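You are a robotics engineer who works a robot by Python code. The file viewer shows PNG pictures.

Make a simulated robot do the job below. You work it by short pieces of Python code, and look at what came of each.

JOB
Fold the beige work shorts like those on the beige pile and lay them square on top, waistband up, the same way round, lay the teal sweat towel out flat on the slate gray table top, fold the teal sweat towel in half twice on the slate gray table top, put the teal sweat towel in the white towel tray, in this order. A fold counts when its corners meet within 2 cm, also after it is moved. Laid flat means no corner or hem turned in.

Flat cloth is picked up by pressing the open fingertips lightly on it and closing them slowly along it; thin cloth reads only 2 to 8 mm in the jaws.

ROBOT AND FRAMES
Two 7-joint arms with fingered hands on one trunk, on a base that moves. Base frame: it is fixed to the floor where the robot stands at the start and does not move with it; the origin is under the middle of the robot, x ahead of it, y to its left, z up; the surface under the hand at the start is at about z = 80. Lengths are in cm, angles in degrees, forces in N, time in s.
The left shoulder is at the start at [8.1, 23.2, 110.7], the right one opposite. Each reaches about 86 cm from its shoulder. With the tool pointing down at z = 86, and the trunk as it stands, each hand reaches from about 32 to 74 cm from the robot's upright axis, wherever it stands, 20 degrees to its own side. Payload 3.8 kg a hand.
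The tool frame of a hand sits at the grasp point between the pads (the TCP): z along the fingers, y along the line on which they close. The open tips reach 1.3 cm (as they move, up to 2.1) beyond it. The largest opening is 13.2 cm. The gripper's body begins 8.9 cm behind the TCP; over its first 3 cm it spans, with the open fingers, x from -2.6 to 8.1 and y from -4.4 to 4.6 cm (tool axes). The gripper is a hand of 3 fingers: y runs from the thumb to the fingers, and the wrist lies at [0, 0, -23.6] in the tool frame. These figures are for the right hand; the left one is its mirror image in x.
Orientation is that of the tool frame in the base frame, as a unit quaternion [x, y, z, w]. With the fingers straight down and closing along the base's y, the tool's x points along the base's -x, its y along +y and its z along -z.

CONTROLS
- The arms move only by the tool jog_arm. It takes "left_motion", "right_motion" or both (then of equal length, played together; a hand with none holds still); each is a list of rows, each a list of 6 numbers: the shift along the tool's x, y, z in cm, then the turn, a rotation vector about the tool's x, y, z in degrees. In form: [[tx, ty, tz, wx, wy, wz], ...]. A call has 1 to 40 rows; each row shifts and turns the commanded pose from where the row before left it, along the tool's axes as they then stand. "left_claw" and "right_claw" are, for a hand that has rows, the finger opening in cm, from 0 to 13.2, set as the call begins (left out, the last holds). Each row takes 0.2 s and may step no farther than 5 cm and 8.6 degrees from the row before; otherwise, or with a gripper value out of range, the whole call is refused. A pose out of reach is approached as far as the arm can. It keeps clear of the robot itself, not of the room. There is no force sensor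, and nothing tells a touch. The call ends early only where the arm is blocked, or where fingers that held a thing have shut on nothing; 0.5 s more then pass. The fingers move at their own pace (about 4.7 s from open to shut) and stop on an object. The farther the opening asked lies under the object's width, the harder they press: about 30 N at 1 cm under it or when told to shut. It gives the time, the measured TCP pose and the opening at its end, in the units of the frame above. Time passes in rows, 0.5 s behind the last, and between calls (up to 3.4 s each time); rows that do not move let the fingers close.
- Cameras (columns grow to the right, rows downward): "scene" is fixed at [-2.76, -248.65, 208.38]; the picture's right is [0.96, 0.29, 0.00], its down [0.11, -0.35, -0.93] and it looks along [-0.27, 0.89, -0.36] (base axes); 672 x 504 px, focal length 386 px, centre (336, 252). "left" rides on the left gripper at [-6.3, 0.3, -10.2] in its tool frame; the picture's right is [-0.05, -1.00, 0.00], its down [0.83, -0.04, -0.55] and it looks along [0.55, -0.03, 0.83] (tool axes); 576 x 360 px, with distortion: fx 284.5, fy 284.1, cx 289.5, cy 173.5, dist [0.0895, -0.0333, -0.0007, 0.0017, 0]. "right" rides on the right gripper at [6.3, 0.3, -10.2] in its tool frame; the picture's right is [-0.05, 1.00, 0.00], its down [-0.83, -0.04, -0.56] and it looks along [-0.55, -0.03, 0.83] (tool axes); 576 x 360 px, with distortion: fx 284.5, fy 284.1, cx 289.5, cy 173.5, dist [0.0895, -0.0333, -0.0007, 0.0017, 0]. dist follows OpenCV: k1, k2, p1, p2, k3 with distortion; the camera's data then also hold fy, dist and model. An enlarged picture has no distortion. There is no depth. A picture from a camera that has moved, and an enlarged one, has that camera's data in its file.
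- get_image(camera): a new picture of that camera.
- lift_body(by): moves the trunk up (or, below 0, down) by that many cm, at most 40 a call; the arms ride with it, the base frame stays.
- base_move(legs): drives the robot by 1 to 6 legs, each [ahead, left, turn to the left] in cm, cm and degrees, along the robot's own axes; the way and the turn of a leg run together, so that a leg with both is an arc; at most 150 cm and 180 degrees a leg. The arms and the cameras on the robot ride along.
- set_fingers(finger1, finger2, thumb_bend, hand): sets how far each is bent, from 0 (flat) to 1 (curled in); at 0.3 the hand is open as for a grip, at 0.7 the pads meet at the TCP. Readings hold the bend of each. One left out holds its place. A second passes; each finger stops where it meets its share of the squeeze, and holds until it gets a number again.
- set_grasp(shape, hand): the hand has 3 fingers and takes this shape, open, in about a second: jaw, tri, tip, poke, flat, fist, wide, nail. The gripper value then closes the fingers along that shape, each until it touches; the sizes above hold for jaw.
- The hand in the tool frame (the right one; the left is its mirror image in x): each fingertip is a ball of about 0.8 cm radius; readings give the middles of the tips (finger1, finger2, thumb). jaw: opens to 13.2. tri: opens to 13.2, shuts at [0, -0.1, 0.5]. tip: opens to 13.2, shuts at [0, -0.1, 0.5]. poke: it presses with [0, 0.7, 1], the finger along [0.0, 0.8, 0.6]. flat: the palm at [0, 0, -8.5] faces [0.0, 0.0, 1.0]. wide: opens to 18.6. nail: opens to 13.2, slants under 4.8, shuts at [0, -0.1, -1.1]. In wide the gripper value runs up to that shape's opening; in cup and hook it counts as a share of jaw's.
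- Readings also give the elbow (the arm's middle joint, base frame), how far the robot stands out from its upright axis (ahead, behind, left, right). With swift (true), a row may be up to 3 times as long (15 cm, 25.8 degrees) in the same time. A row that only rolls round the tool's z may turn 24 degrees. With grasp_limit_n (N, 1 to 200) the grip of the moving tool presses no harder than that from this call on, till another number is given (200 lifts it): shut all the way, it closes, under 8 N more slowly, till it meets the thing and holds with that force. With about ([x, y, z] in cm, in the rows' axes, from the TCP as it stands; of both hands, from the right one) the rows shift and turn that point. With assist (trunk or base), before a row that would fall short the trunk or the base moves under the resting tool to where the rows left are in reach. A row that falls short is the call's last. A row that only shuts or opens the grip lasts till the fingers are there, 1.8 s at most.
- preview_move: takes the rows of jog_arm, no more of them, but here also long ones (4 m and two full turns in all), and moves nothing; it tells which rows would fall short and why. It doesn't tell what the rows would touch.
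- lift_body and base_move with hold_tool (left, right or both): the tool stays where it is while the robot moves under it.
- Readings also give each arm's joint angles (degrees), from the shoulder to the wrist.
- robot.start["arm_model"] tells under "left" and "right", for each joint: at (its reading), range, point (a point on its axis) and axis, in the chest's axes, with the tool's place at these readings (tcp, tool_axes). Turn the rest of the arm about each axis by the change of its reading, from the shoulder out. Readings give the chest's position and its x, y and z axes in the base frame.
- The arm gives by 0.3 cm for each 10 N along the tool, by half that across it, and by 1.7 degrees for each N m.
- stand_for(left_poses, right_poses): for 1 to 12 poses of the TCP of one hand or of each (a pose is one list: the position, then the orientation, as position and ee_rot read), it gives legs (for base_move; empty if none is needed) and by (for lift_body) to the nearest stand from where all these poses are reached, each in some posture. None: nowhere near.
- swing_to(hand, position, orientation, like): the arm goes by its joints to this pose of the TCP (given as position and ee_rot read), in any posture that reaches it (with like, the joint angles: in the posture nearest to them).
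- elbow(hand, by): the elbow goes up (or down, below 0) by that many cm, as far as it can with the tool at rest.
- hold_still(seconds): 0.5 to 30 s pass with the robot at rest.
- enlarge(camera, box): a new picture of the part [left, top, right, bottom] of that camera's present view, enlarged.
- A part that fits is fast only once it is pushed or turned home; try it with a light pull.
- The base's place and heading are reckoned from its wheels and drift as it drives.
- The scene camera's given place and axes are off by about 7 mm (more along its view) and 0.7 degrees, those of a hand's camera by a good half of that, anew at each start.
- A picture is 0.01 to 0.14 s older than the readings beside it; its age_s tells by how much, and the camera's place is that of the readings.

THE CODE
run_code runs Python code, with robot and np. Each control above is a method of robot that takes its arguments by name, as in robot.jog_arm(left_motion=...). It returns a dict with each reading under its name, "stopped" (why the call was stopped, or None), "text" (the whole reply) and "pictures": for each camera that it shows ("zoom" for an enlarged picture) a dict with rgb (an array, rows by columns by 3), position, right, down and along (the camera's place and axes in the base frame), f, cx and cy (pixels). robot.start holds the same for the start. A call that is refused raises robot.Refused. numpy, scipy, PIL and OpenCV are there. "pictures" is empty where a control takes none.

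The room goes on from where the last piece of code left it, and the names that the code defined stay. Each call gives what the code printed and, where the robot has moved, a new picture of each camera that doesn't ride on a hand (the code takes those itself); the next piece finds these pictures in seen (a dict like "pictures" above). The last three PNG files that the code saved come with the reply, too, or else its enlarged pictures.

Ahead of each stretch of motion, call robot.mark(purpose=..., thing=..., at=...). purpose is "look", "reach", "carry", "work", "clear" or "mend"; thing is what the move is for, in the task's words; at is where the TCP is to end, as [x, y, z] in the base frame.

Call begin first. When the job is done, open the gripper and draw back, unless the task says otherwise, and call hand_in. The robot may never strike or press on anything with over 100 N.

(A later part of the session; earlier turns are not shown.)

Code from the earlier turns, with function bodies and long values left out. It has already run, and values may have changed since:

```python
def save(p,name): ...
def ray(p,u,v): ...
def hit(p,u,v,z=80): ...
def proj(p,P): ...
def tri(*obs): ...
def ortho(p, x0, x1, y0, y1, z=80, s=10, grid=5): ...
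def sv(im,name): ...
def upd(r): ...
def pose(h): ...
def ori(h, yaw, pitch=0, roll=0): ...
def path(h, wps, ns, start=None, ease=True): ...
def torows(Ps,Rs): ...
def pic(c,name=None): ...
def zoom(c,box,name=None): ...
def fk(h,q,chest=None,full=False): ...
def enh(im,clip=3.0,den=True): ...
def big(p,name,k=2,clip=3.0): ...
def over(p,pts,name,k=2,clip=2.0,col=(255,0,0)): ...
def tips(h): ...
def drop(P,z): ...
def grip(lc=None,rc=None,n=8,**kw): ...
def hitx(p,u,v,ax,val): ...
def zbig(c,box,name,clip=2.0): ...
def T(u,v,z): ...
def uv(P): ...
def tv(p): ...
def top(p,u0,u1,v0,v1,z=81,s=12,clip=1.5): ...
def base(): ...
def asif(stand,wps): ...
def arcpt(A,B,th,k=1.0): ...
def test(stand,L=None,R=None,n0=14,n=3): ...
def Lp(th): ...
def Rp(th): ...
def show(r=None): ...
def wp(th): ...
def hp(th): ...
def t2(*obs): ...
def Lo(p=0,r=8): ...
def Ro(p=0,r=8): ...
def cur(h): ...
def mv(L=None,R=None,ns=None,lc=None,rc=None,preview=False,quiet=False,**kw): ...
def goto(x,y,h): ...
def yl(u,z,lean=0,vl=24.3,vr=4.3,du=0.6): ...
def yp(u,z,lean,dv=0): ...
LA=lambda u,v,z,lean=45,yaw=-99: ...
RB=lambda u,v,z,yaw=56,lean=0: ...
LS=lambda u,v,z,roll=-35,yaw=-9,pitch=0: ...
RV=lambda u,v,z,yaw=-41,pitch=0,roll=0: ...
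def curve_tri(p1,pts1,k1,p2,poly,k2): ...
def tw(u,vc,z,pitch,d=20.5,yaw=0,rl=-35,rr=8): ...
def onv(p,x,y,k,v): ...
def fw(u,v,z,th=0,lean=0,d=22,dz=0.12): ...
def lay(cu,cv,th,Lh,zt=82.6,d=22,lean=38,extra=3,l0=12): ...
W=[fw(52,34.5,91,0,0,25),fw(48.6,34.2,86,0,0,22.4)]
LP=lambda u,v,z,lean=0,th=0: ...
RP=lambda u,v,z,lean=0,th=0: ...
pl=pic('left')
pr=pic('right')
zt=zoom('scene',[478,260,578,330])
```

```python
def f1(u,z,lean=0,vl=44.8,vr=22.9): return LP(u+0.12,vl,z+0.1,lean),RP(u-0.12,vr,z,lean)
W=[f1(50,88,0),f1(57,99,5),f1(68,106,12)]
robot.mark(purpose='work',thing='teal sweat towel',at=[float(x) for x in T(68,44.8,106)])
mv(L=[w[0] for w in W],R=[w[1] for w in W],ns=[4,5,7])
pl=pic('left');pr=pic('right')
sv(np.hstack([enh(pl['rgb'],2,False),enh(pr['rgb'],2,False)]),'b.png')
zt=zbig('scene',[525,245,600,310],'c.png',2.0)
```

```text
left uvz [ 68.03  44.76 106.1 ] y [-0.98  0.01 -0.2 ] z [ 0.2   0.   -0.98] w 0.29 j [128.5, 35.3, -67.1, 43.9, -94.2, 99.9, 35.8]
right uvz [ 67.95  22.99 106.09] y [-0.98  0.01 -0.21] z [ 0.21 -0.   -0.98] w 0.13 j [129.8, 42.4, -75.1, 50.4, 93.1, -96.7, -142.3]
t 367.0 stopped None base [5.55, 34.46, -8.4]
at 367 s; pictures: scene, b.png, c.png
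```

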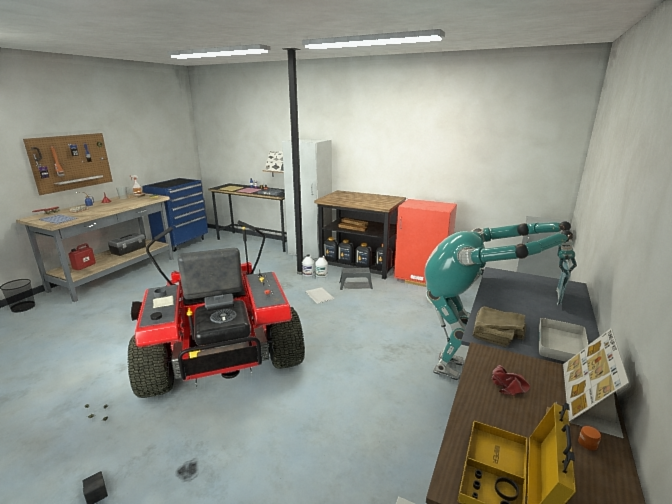

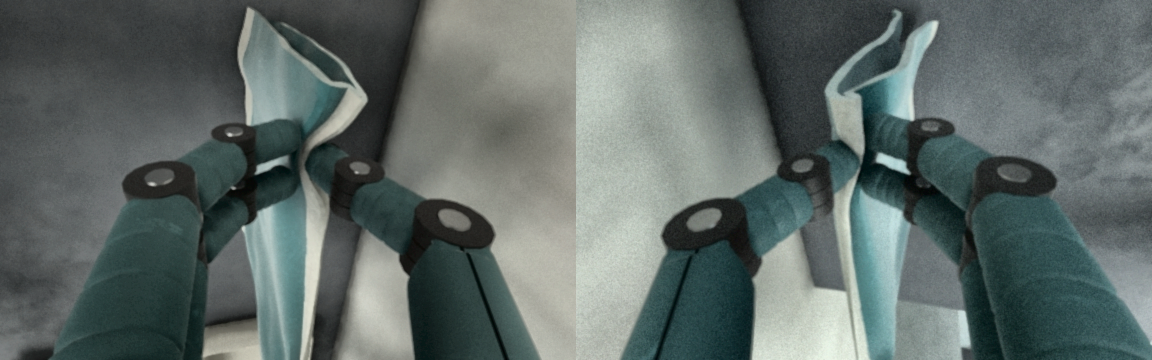

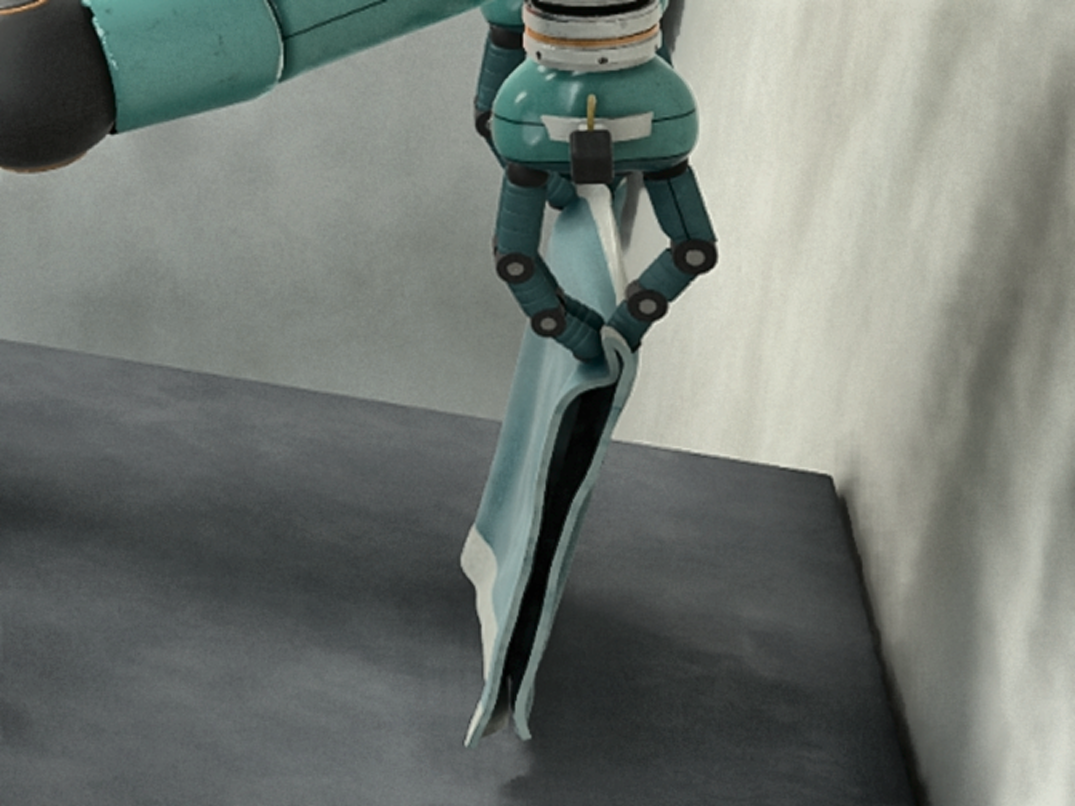

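```python
W=[f1(71.5,104.8,18),f1(68,103,20),f1(63,100,24),f1(56,94.5,30),f1(48.5,87.5,35),f1(43.5,83,36)]
robot.mark(purpose='work',thing='teal sweat towel',at=[float(x) for x in T(43.5,44.8,83)])
mv(L=[w[0] for w in W],R=[w[1] for w in W],ns=[4,3,3,4,5,5])
pl=pic('left');pr=pic('right')
sv(np.hstack([enh(pl['rgb'],2,False),enh(pr['rgb'],2,False)]),'b.png')
zt=zbig('scene',[505,268,575,318],'c.png',2.0)
sv(top(zt,35,80,10,60,z=80.8,s=16),'a.png')
```

```text
left uvz [43.55 44.74 83.14] y [-0.81  0.01 -0.58] z [ 0.58 -0.01 -0.81] w 0.29 j [98.2, 53.8, -80.5, 141.2, -137.8, 96.8, 108.3]
right uvz [43.42 22.84 83.  ] y [-0.81 -0.   -0.59] z [ 0.59  0.   -0.81] w 0.1 j [141.4, 48.8, -129.6, 143.9, 41.7, -66.9, -40.5]
t 373.1 stopped None base [5.55, 34.45, -8.4]
at 373 s; pictures: scene, b.png, c.png, a.png
```

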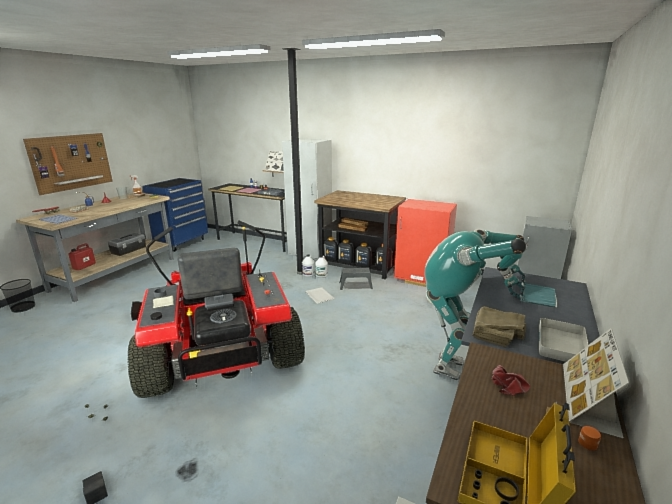

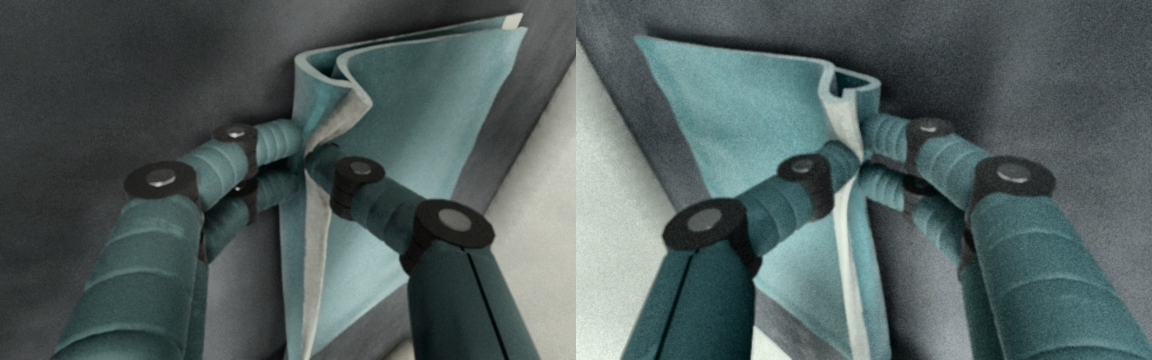

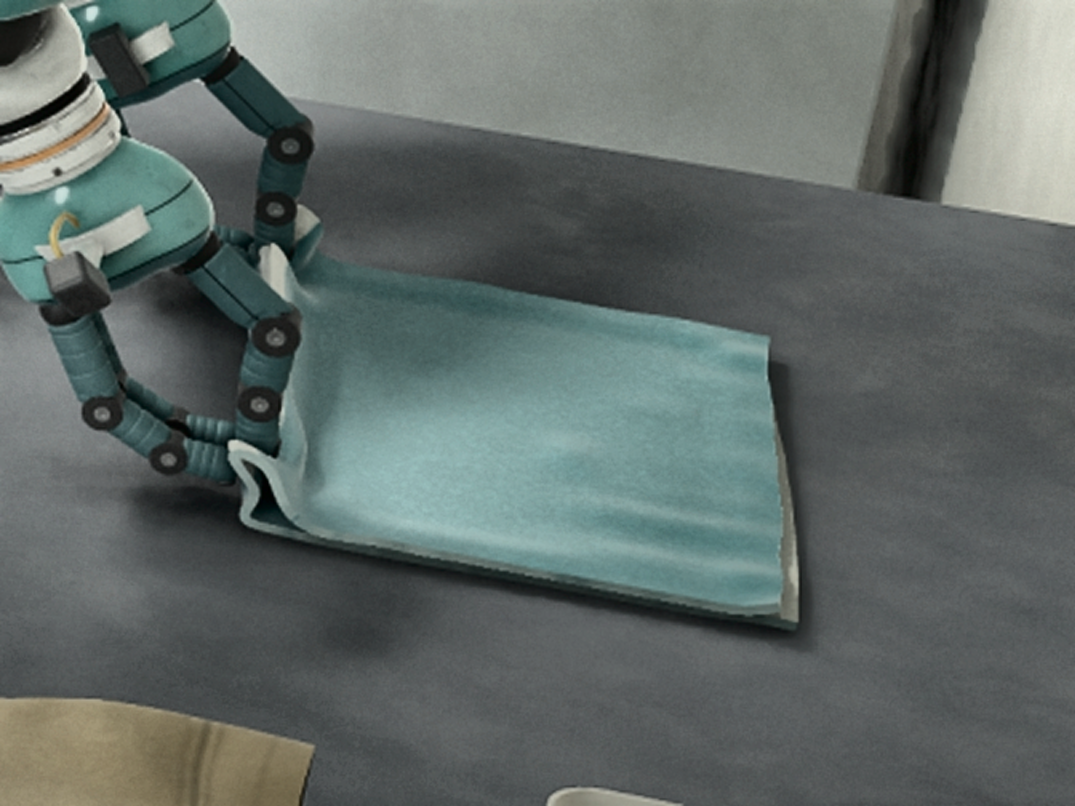

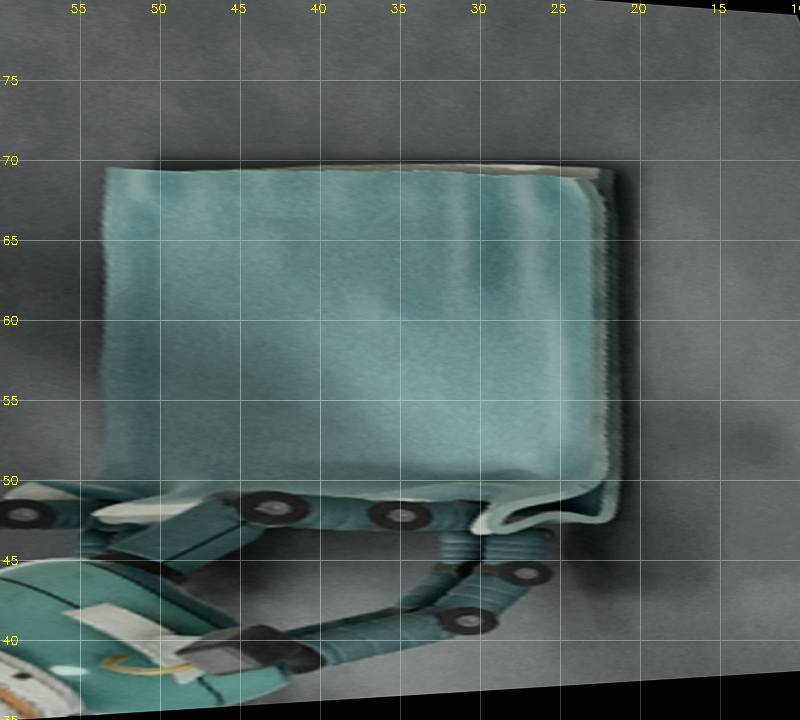

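```python
W=[f1(42.3,82.9,32),f1(38.6,82.8,20),f1(39,86.5,15),fw(48,34,93,-30,5,21)]
robot.mark(purpose='clear',thing='teal sweat towel',at=[float(x) for x in W[-1][0][0]])
mv(L=[w[0] for w in W],R=[w[1] for w in W],ns=[4,5,3,7],lc=4.5,rc=4.5)
pl=pic('left');pr=pic('right')
sv(np.hstack([enh(pl['rgb'],2,False),enh(pr['rgb'],2,False)]),'b.png')
zt=zbig('scene',[505,268,575,318],'c.png',2.0)
sv(top(zt,35,80,10,60,z=80.8,s=16),'a.png')
```

```text
left uvz [53.22 43.1  93.14] y [-0.86  0.5  -0.08] z [ 0.07 -0.04 -1.  ] w 4.61 j [111.4, 51.3, -65.9, 95.8, -87.6, 94.1, 38.7]
right uvz [42.76 24.84 93.05] y [-0.86  0.5  -0.08] z [ 0.07 -0.05 -1.  ] w 4.64 j [154.1, 57.6, -118.8, 120.4, 114.4, -61.8, -72.1]
t 377.4 stopped None base [5.55, 34.46, -8.4]
at 377 s; pictures: scene, b.png, c.png, a.png
```

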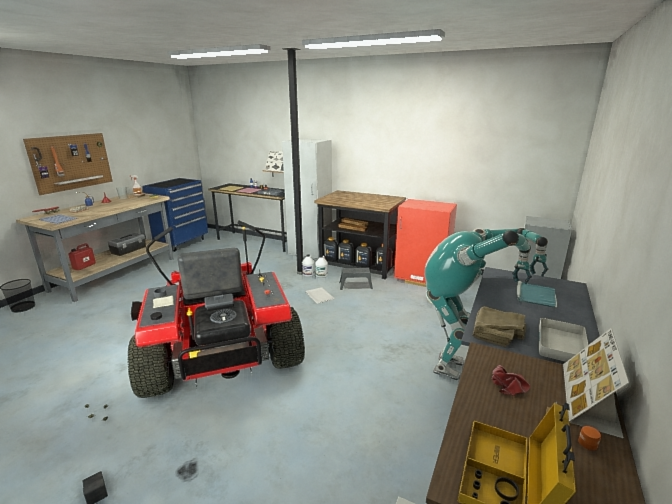

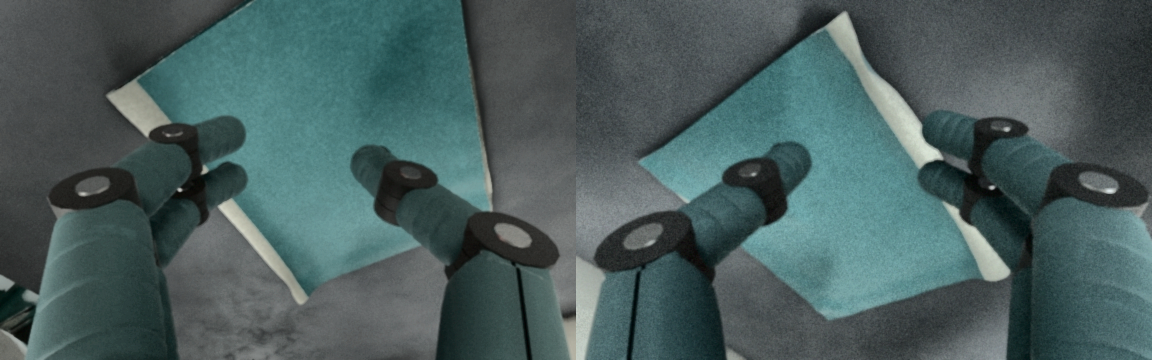

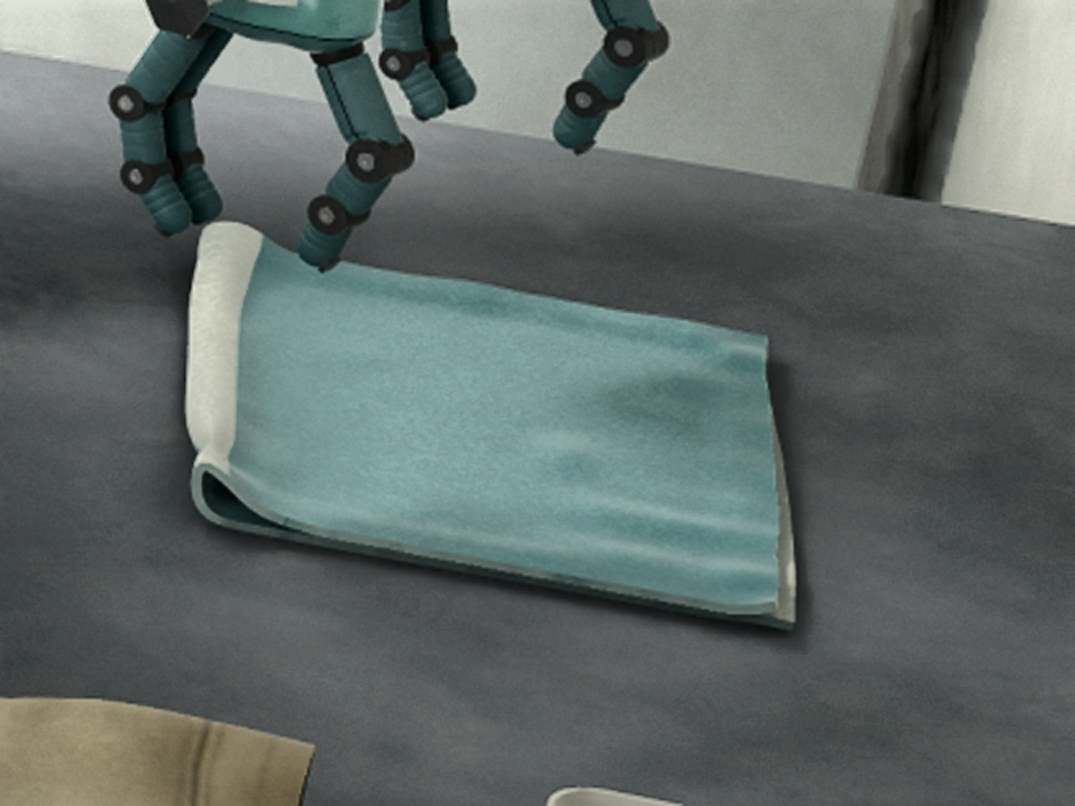

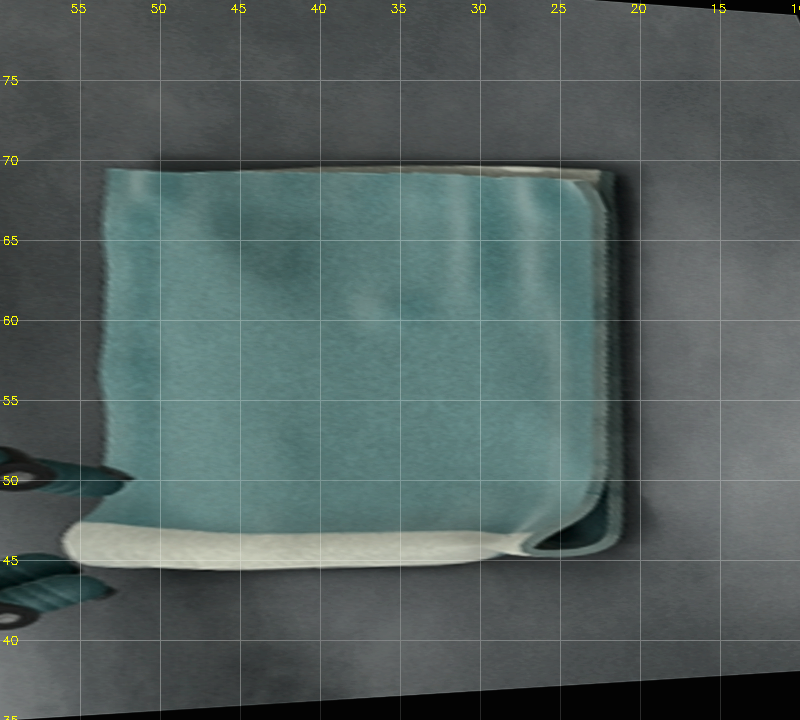

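```python
W=[fw(52,34,92,-62,2,18.5),fw(54.4,33.8,89,-90,0,17)]
robot.mark(purpose='reach',thing='teal sweat towel',at=[float(x) for x in T(62.9,33.8,82)])
mv(L=[w[0] for w in W],R=[w[1] for w in W],ns=[5,6],lc=6.5,rc=6.5)
pl=pic('left');pr=pic('right')
over(pl,drop(tips('left'),80.8),'a.png'); over(pr,drop(tips('right'),80.8),'b.png')
sv(np.hstack([top(pl,38,72,14,54,z=80.8,s=15),top(pr,38,72,14,54,z=80.8,s=15)]),'c.png')
print(uv(tips('left')),uv(tips('right')))
```

```text
left uvz [62.77 33.78 89.09] y [ 0.01  1.   -0.  ] z [-0. -0. -1.] w 6.4 j [117.5, 20.6, -71.3, 42.6, -91.0, 93.8, -43.8]
right uvz [45.91 33.79 89.04] y [0. 1. 0.] z [ 0.  0. -1.] w 6.43 j [148.6, 39.9, -119.3, 102.7, 124.0, -56.2, -17.4]
t 380.0 stopped None base [5.55, 34.46, -8.4]
[[64.01 37.76 88.59]
 [61.57 37.78 88.63]
 [62.69 29.64 88.65]] [[44.7  37.83 88.55]
 [47.14 37.76 88.46]
 [45.9  29.58 88.58]]
at 380 s; pictures: scene, a.png, b.png, c.png
```

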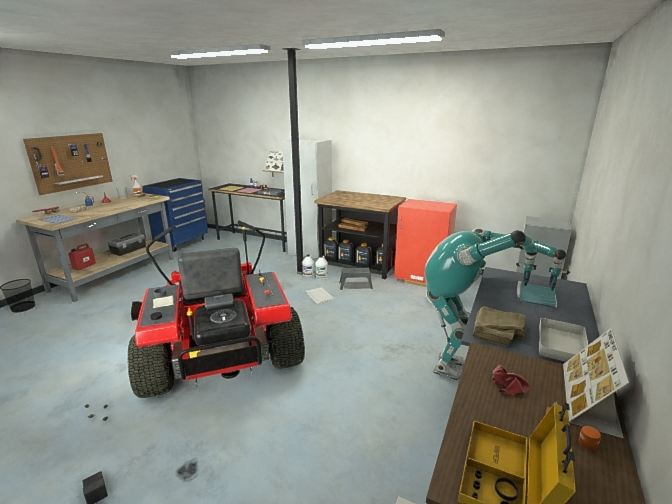

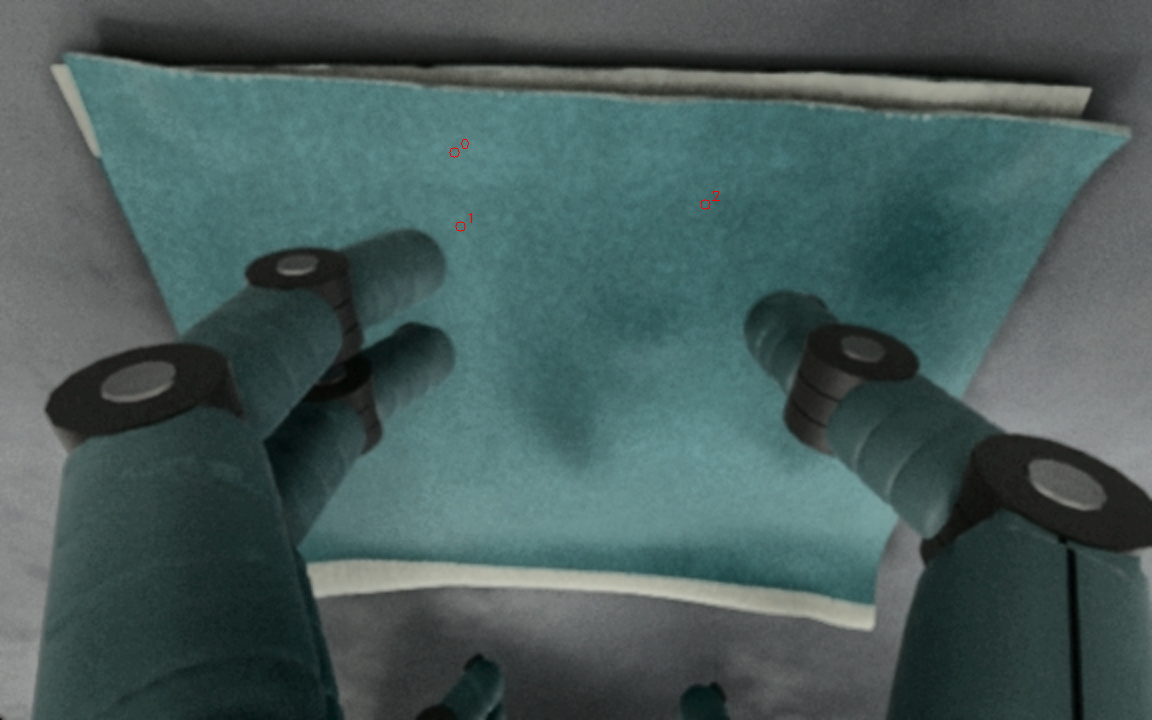

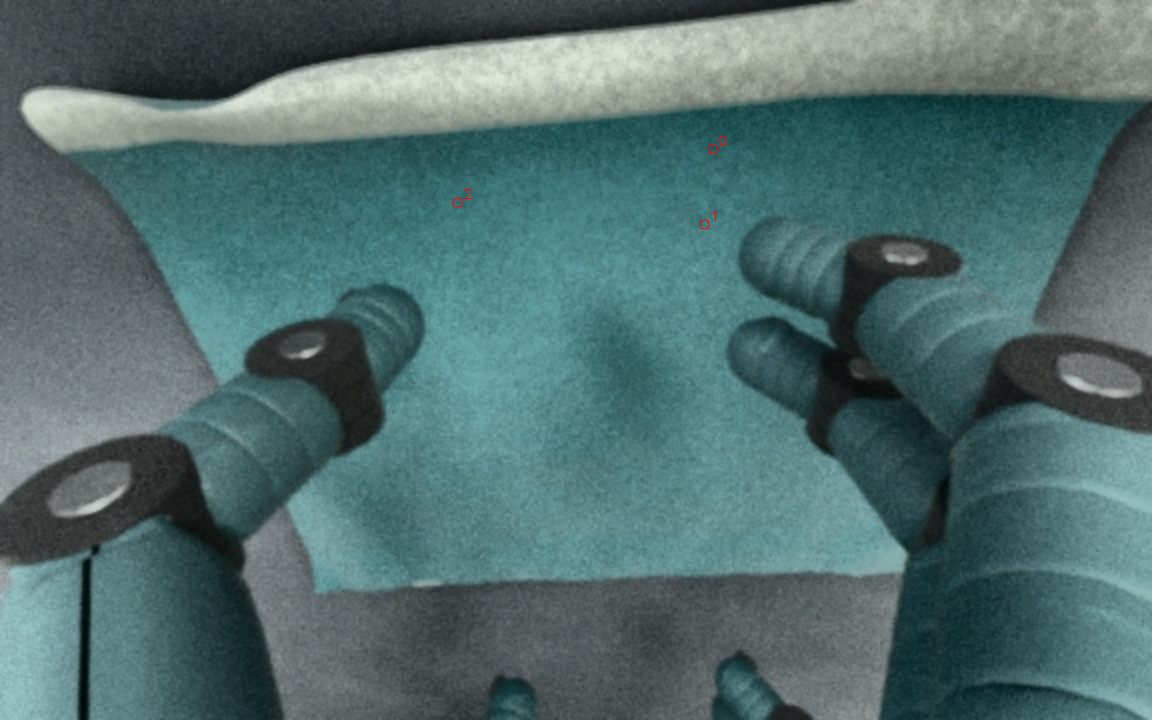

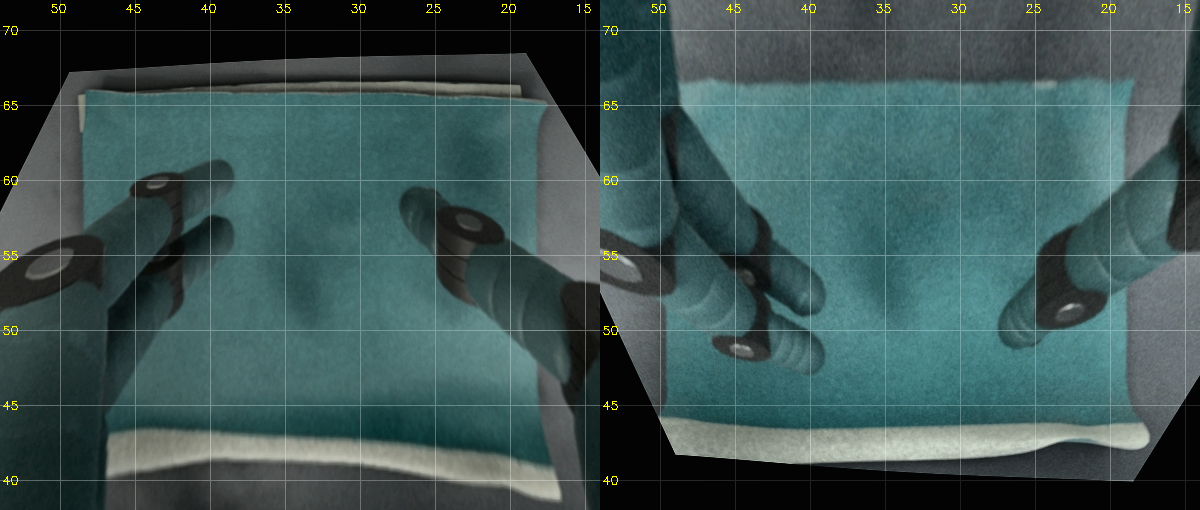

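```python
D=16.0
def f2(u,v,z,th=0,lean=0,d=D): return fw(u,v,z,th,lean,d,dz=0.1)
W=[f2(54.3,34.3,81.6,-90),f2(53.5,34.3,88,-86),f2(48,34.3,96,-45),f2(38.5,34.3,95.5,0,-8),f2(41.5,34.3,93.2,0,-12),f2(47,34.3,88.7,0,-22),f2(53.5,34.3,83.3,0,-30),f2(57.5,34.3,83.3,0,-15)]
r=mv(L=[w[0] for w in W],R=[w[1] for w in W],ns=[3,3,7,7,3,3,4,4],preview=True)
for su in (3,5,6):
    st=T(su,-26,0)
    W=[f2(54,-26,98,0,0),f2(58,-26,92,0,-10),f2(65,-26,89,0,-10),f2(72,-26,83.5,0,0),f2(74,-26,83.5,0,8)]
    test((st[0],st[1],-8.7),L=[w[0] for w in W],R=[w[1] for w in W],n0=14,n=4)
```

```text
PREVIEW max step 3.37 turn 6.52
every row is in reach
(np.float64(-1.012946599045332), np.float64(-26.15289542646249), -8.7) L R ['left hand would fall short: row 26 (row 26: the arm is stretched; short by 1.3 cm and 2.0 degrees; another posture of the arm reaches the last pose; w']
(np.float64(0.9635101638477734), np.float64(-26.458867099030563), -8.7) L R ['every row is in reach']
(np.float64(1.9517385452943263), np.float64(-26.6118529353146), -8.7) L R ['every row is in reach']
at 380 s; pictures: scene
```

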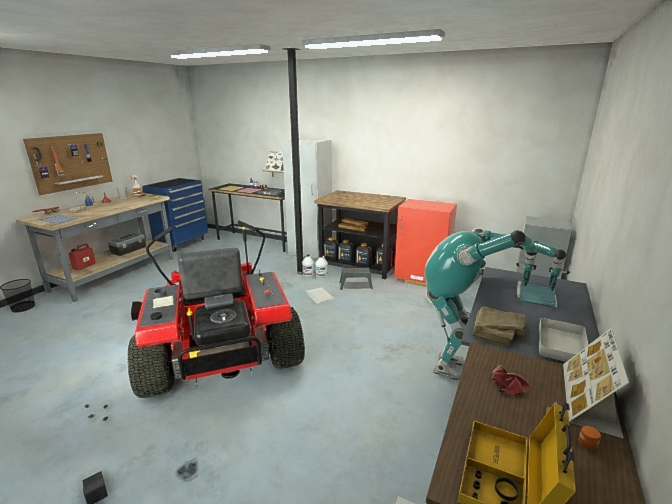

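```python
robot.mark(purpose='reach',thing='teal sweat towel',at=[float(x) for x in T(62.3,34.15,82)])
mv(L=[LP(62.3,34.15,83.2,0,-90),LP(62.3,34.15,81.65,0,-90)],R=[RP(46.3,34.45,83.1,0,-90),RP(46.3,34.45,81.55,0,-90)],ns=[5,3])
pl0=pic('left');pr0=pic('right')
sv(np.hstack([enh(pl0['rgb'],2,False),enh(pr0['rgb'],2,False)]),'a.png')
mv(L=[LP(62.3,34.15,81.68,0,-90)],R=[RP(46.3,34.45,81.58,0,-90)],ns=[13],lc=0,rc=0)
pl=pic('left');pr=pic('right')
over(pl,[],'a.png'); over(pr,[],'b.png')
zt=zbig('scene',[505,268,575,318],'c.png',2.0)
```

```text
left uvz [62.23 34.09 82.13] y [0. 1. 0.] z [-0.  0. -1.] w 6.43 j [111.2, 20.7, -73.5, 46.3, -93.5, 87.7, -41.7]
right uvz [46.3  34.49 81.88] y [0.   1.   0.01] z [-0.    0.01 -1.  ] w 6.46 j [141.7, 34.5, -122.4, 100.6, 118.4, -48.7, -14.3]
t 382.1 stopped None base [5.55, 34.46, -8.4]
left uvz [62.15 34.08 82.05] y [0. 1. 0.] z [-0.  0. -1.] w 1.18 j [111.1, 20.7, -73.5, 46.5, -93.5, 87.7, -41.5]
right uvz [46.4  34.5  81.89] y [0. 1. 0.] z [ 0.  0. -1.] w 0.83 j [141.8, 34.4, -122.4, 100.5, 118.3, -48.8, -14.2]
t 388.2 stopped None base [5.55, 34.46, -8.4]
at 388 s; pictures: scene, a.png, b.png, c.png
```

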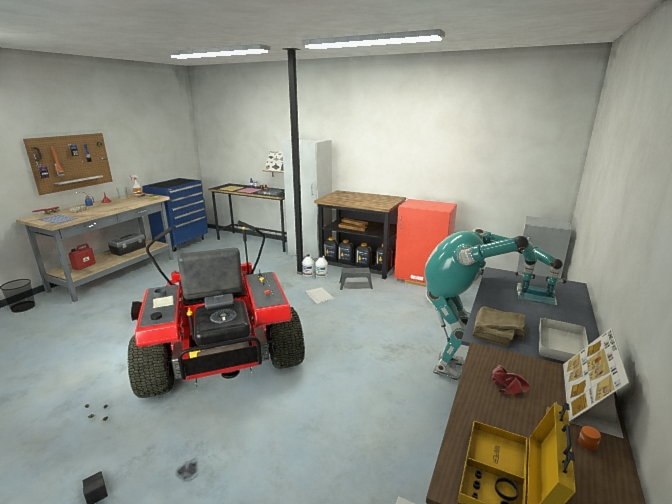

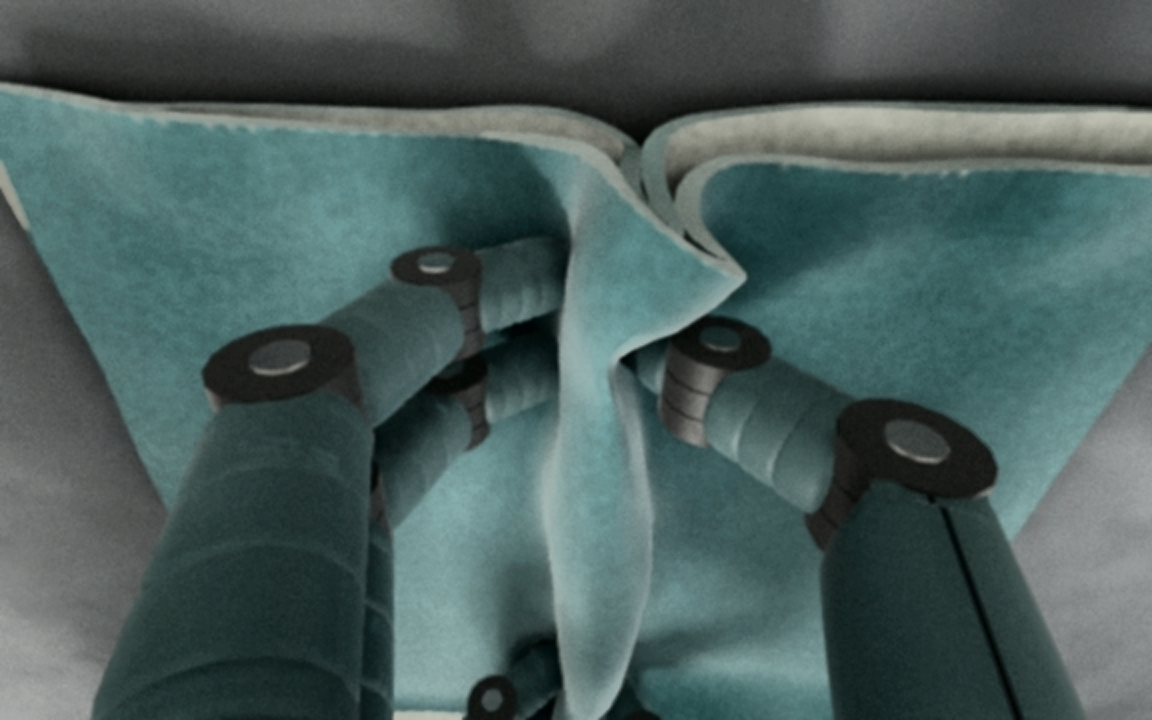

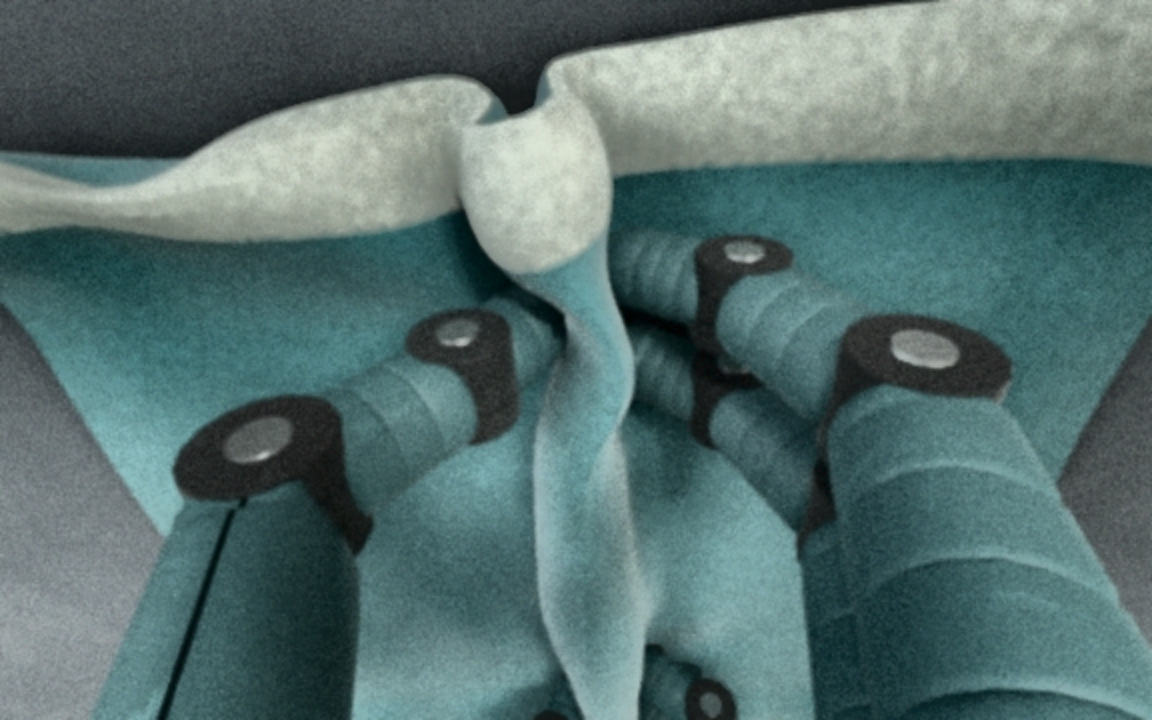

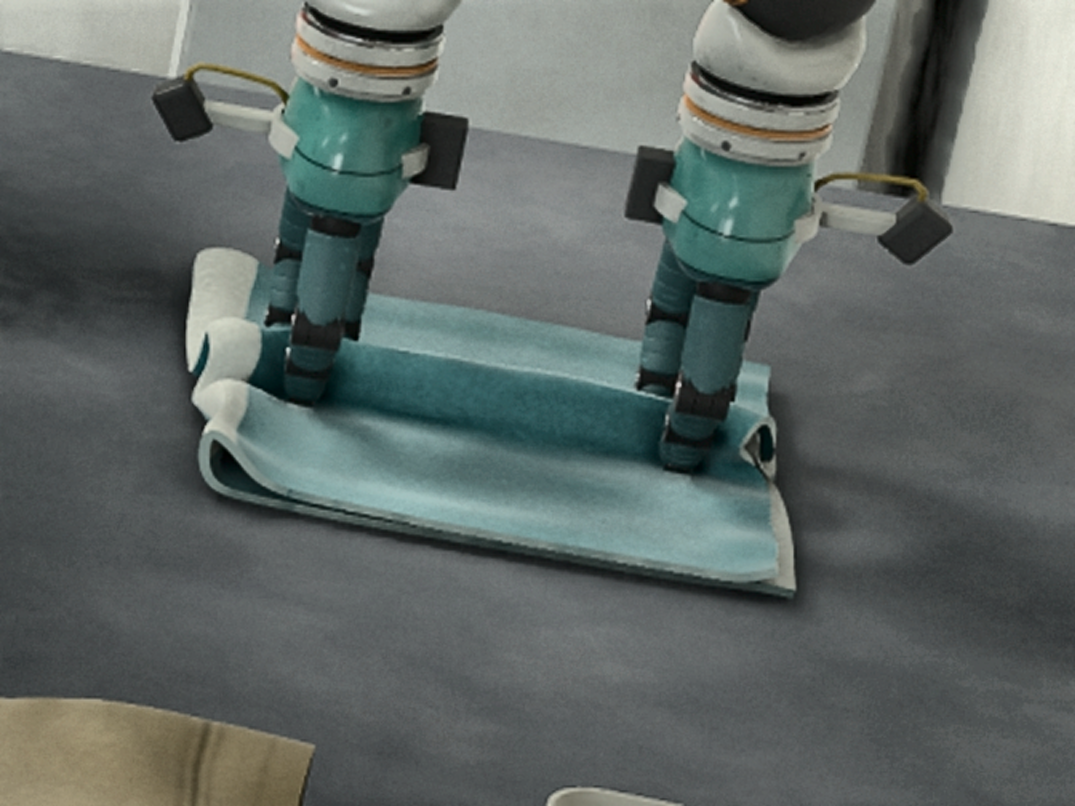

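```python
D=15.9
def f2(u,v,z,th=0,lean=0): return fw(u,v,z,th,lean,D,dz=0.1)
W=[f2(54.2,34.3,87,-91),f2(52.5,34.3,94.5,-82),f2(46,34.3,97,-42),f2(38,34.3,96,0,-8)]
robot.mark(purpose='work',thing='teal sweat towel',at=[float(x) for x in W[-1][0][0]])
mv(L=[w[0] for w in W],R=[w[1] for w in W],ns=[4,4,7,8])
pl=pic('left');pr=pic('right')
over(pl,[],'a.png'); over(pr,[],'b.png')
zt=zbig('scene',[490,255,550,305],'c.png',2.0)
```

```text
left uvz [37.96 42.04 96.21] y [-0.99  0.01  0.14] z [-0.14 -0.01 -0.99] w 1.12 j [116.3, 54.4, -64.9, 115.9, -68.4, 96.9, 88.8]
right uvz [38.03 26.64 96.09] y [-0.99 -0.    0.14] z [-0.14  0.   -0.99] w 0.77 j [141.5, 61.6, -97.8, 118.2, 123.2, -77.0, -101.9]
t 393.3 stopped None base [5.55, 34.46, -8.4]
at 394 s; pictures: scene, a.png, b.png, c.png
```

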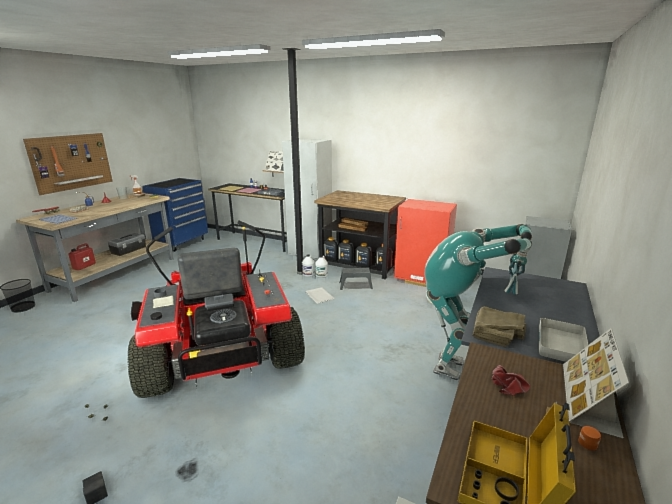

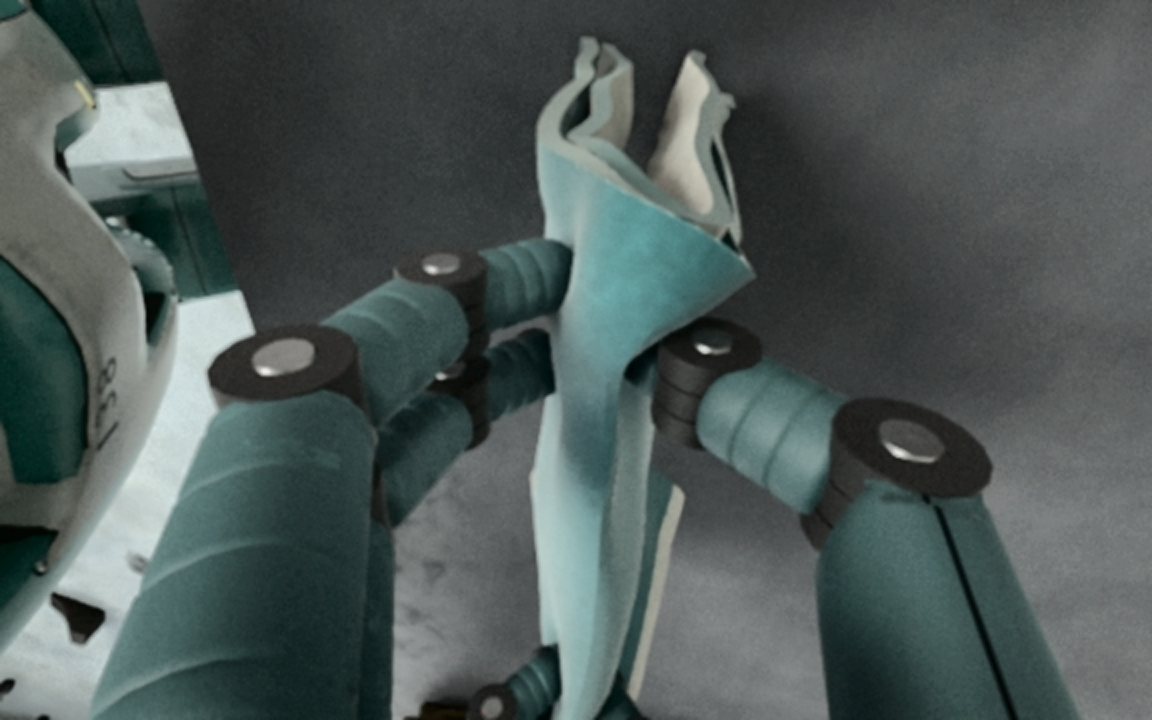

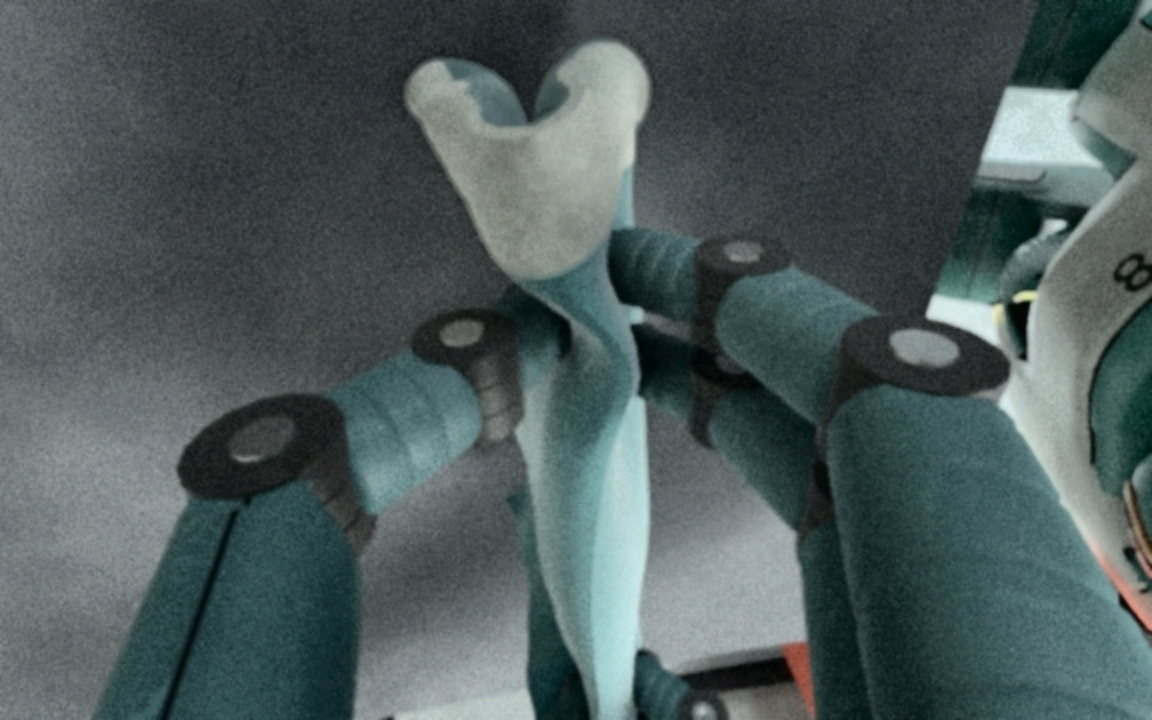

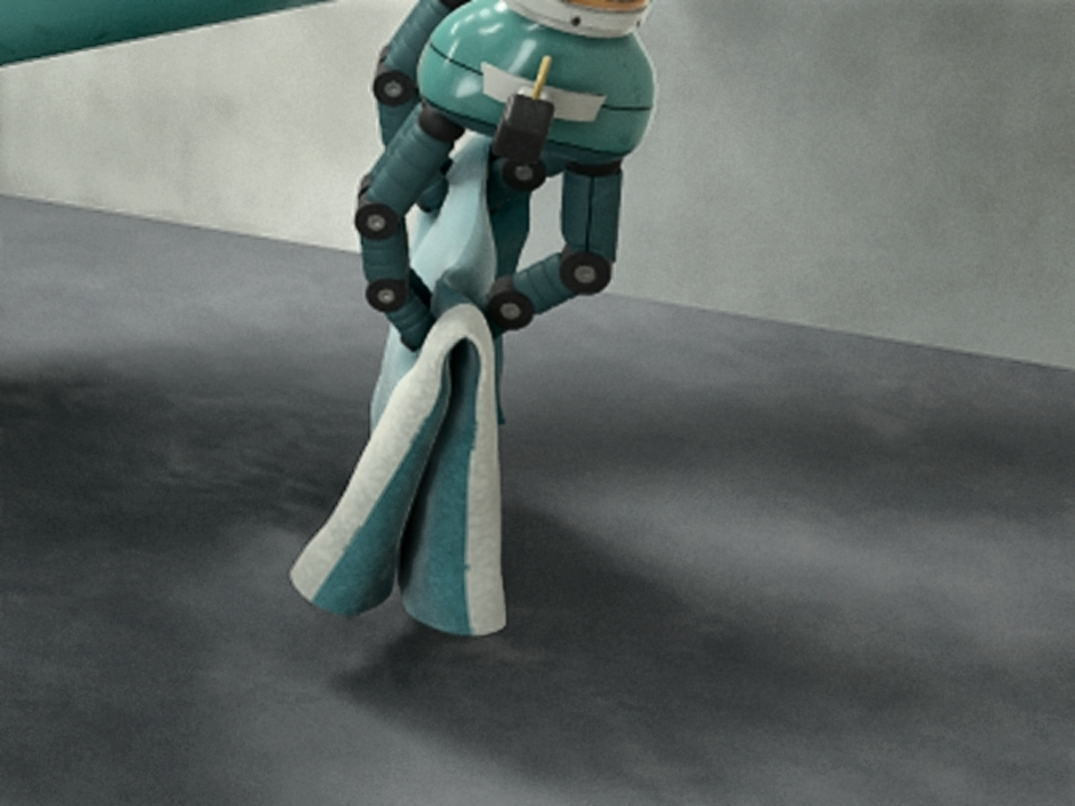

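```python
W=[f2(37.5,34.3,94.3,0,-20),f2(40,34.3,93,0,-24),f2(44,34.3,91.5,0,-27),f2(49,34.3,87.7,0,-30),f2(54,34.3,83.2,0,-31)]
robot.mark(purpose='work',thing='teal sweat towel',at=[float(x) for x in W[-1][0][0]])
mv(L=[w[0] for w in W],R=[w[1] for w in W],ns=[4,3,3,4,5])
pl=pic('left');pr=pic('right')
over(pl,[],'a.png'); over(pr,[],'b.png')
zt=zbig('scene',[500,265,560,312],'c.png',2.0)
```

```text
left uvz [53.86 41.87 83.47] y [-0.86  0.01  0.51] z [-0.51  0.   -0.86] w 1.02 j [111.1, 26.2, -82.3, 40.7, -66.4, 106.9, 38.3]
right uvz [53.92 26.71 83.28] y [-0.86 -0.    0.51] z [-0.51  0.01 -0.86] w 0.8 j [116.5, 31.2, -100.7, 46.0, 129.8, -99.4, -144.3]
t 398.5 stopped None base [5.55, 34.46, -8.4]
at 398 s; pictures: scene, a.png, b.png, c.png
```

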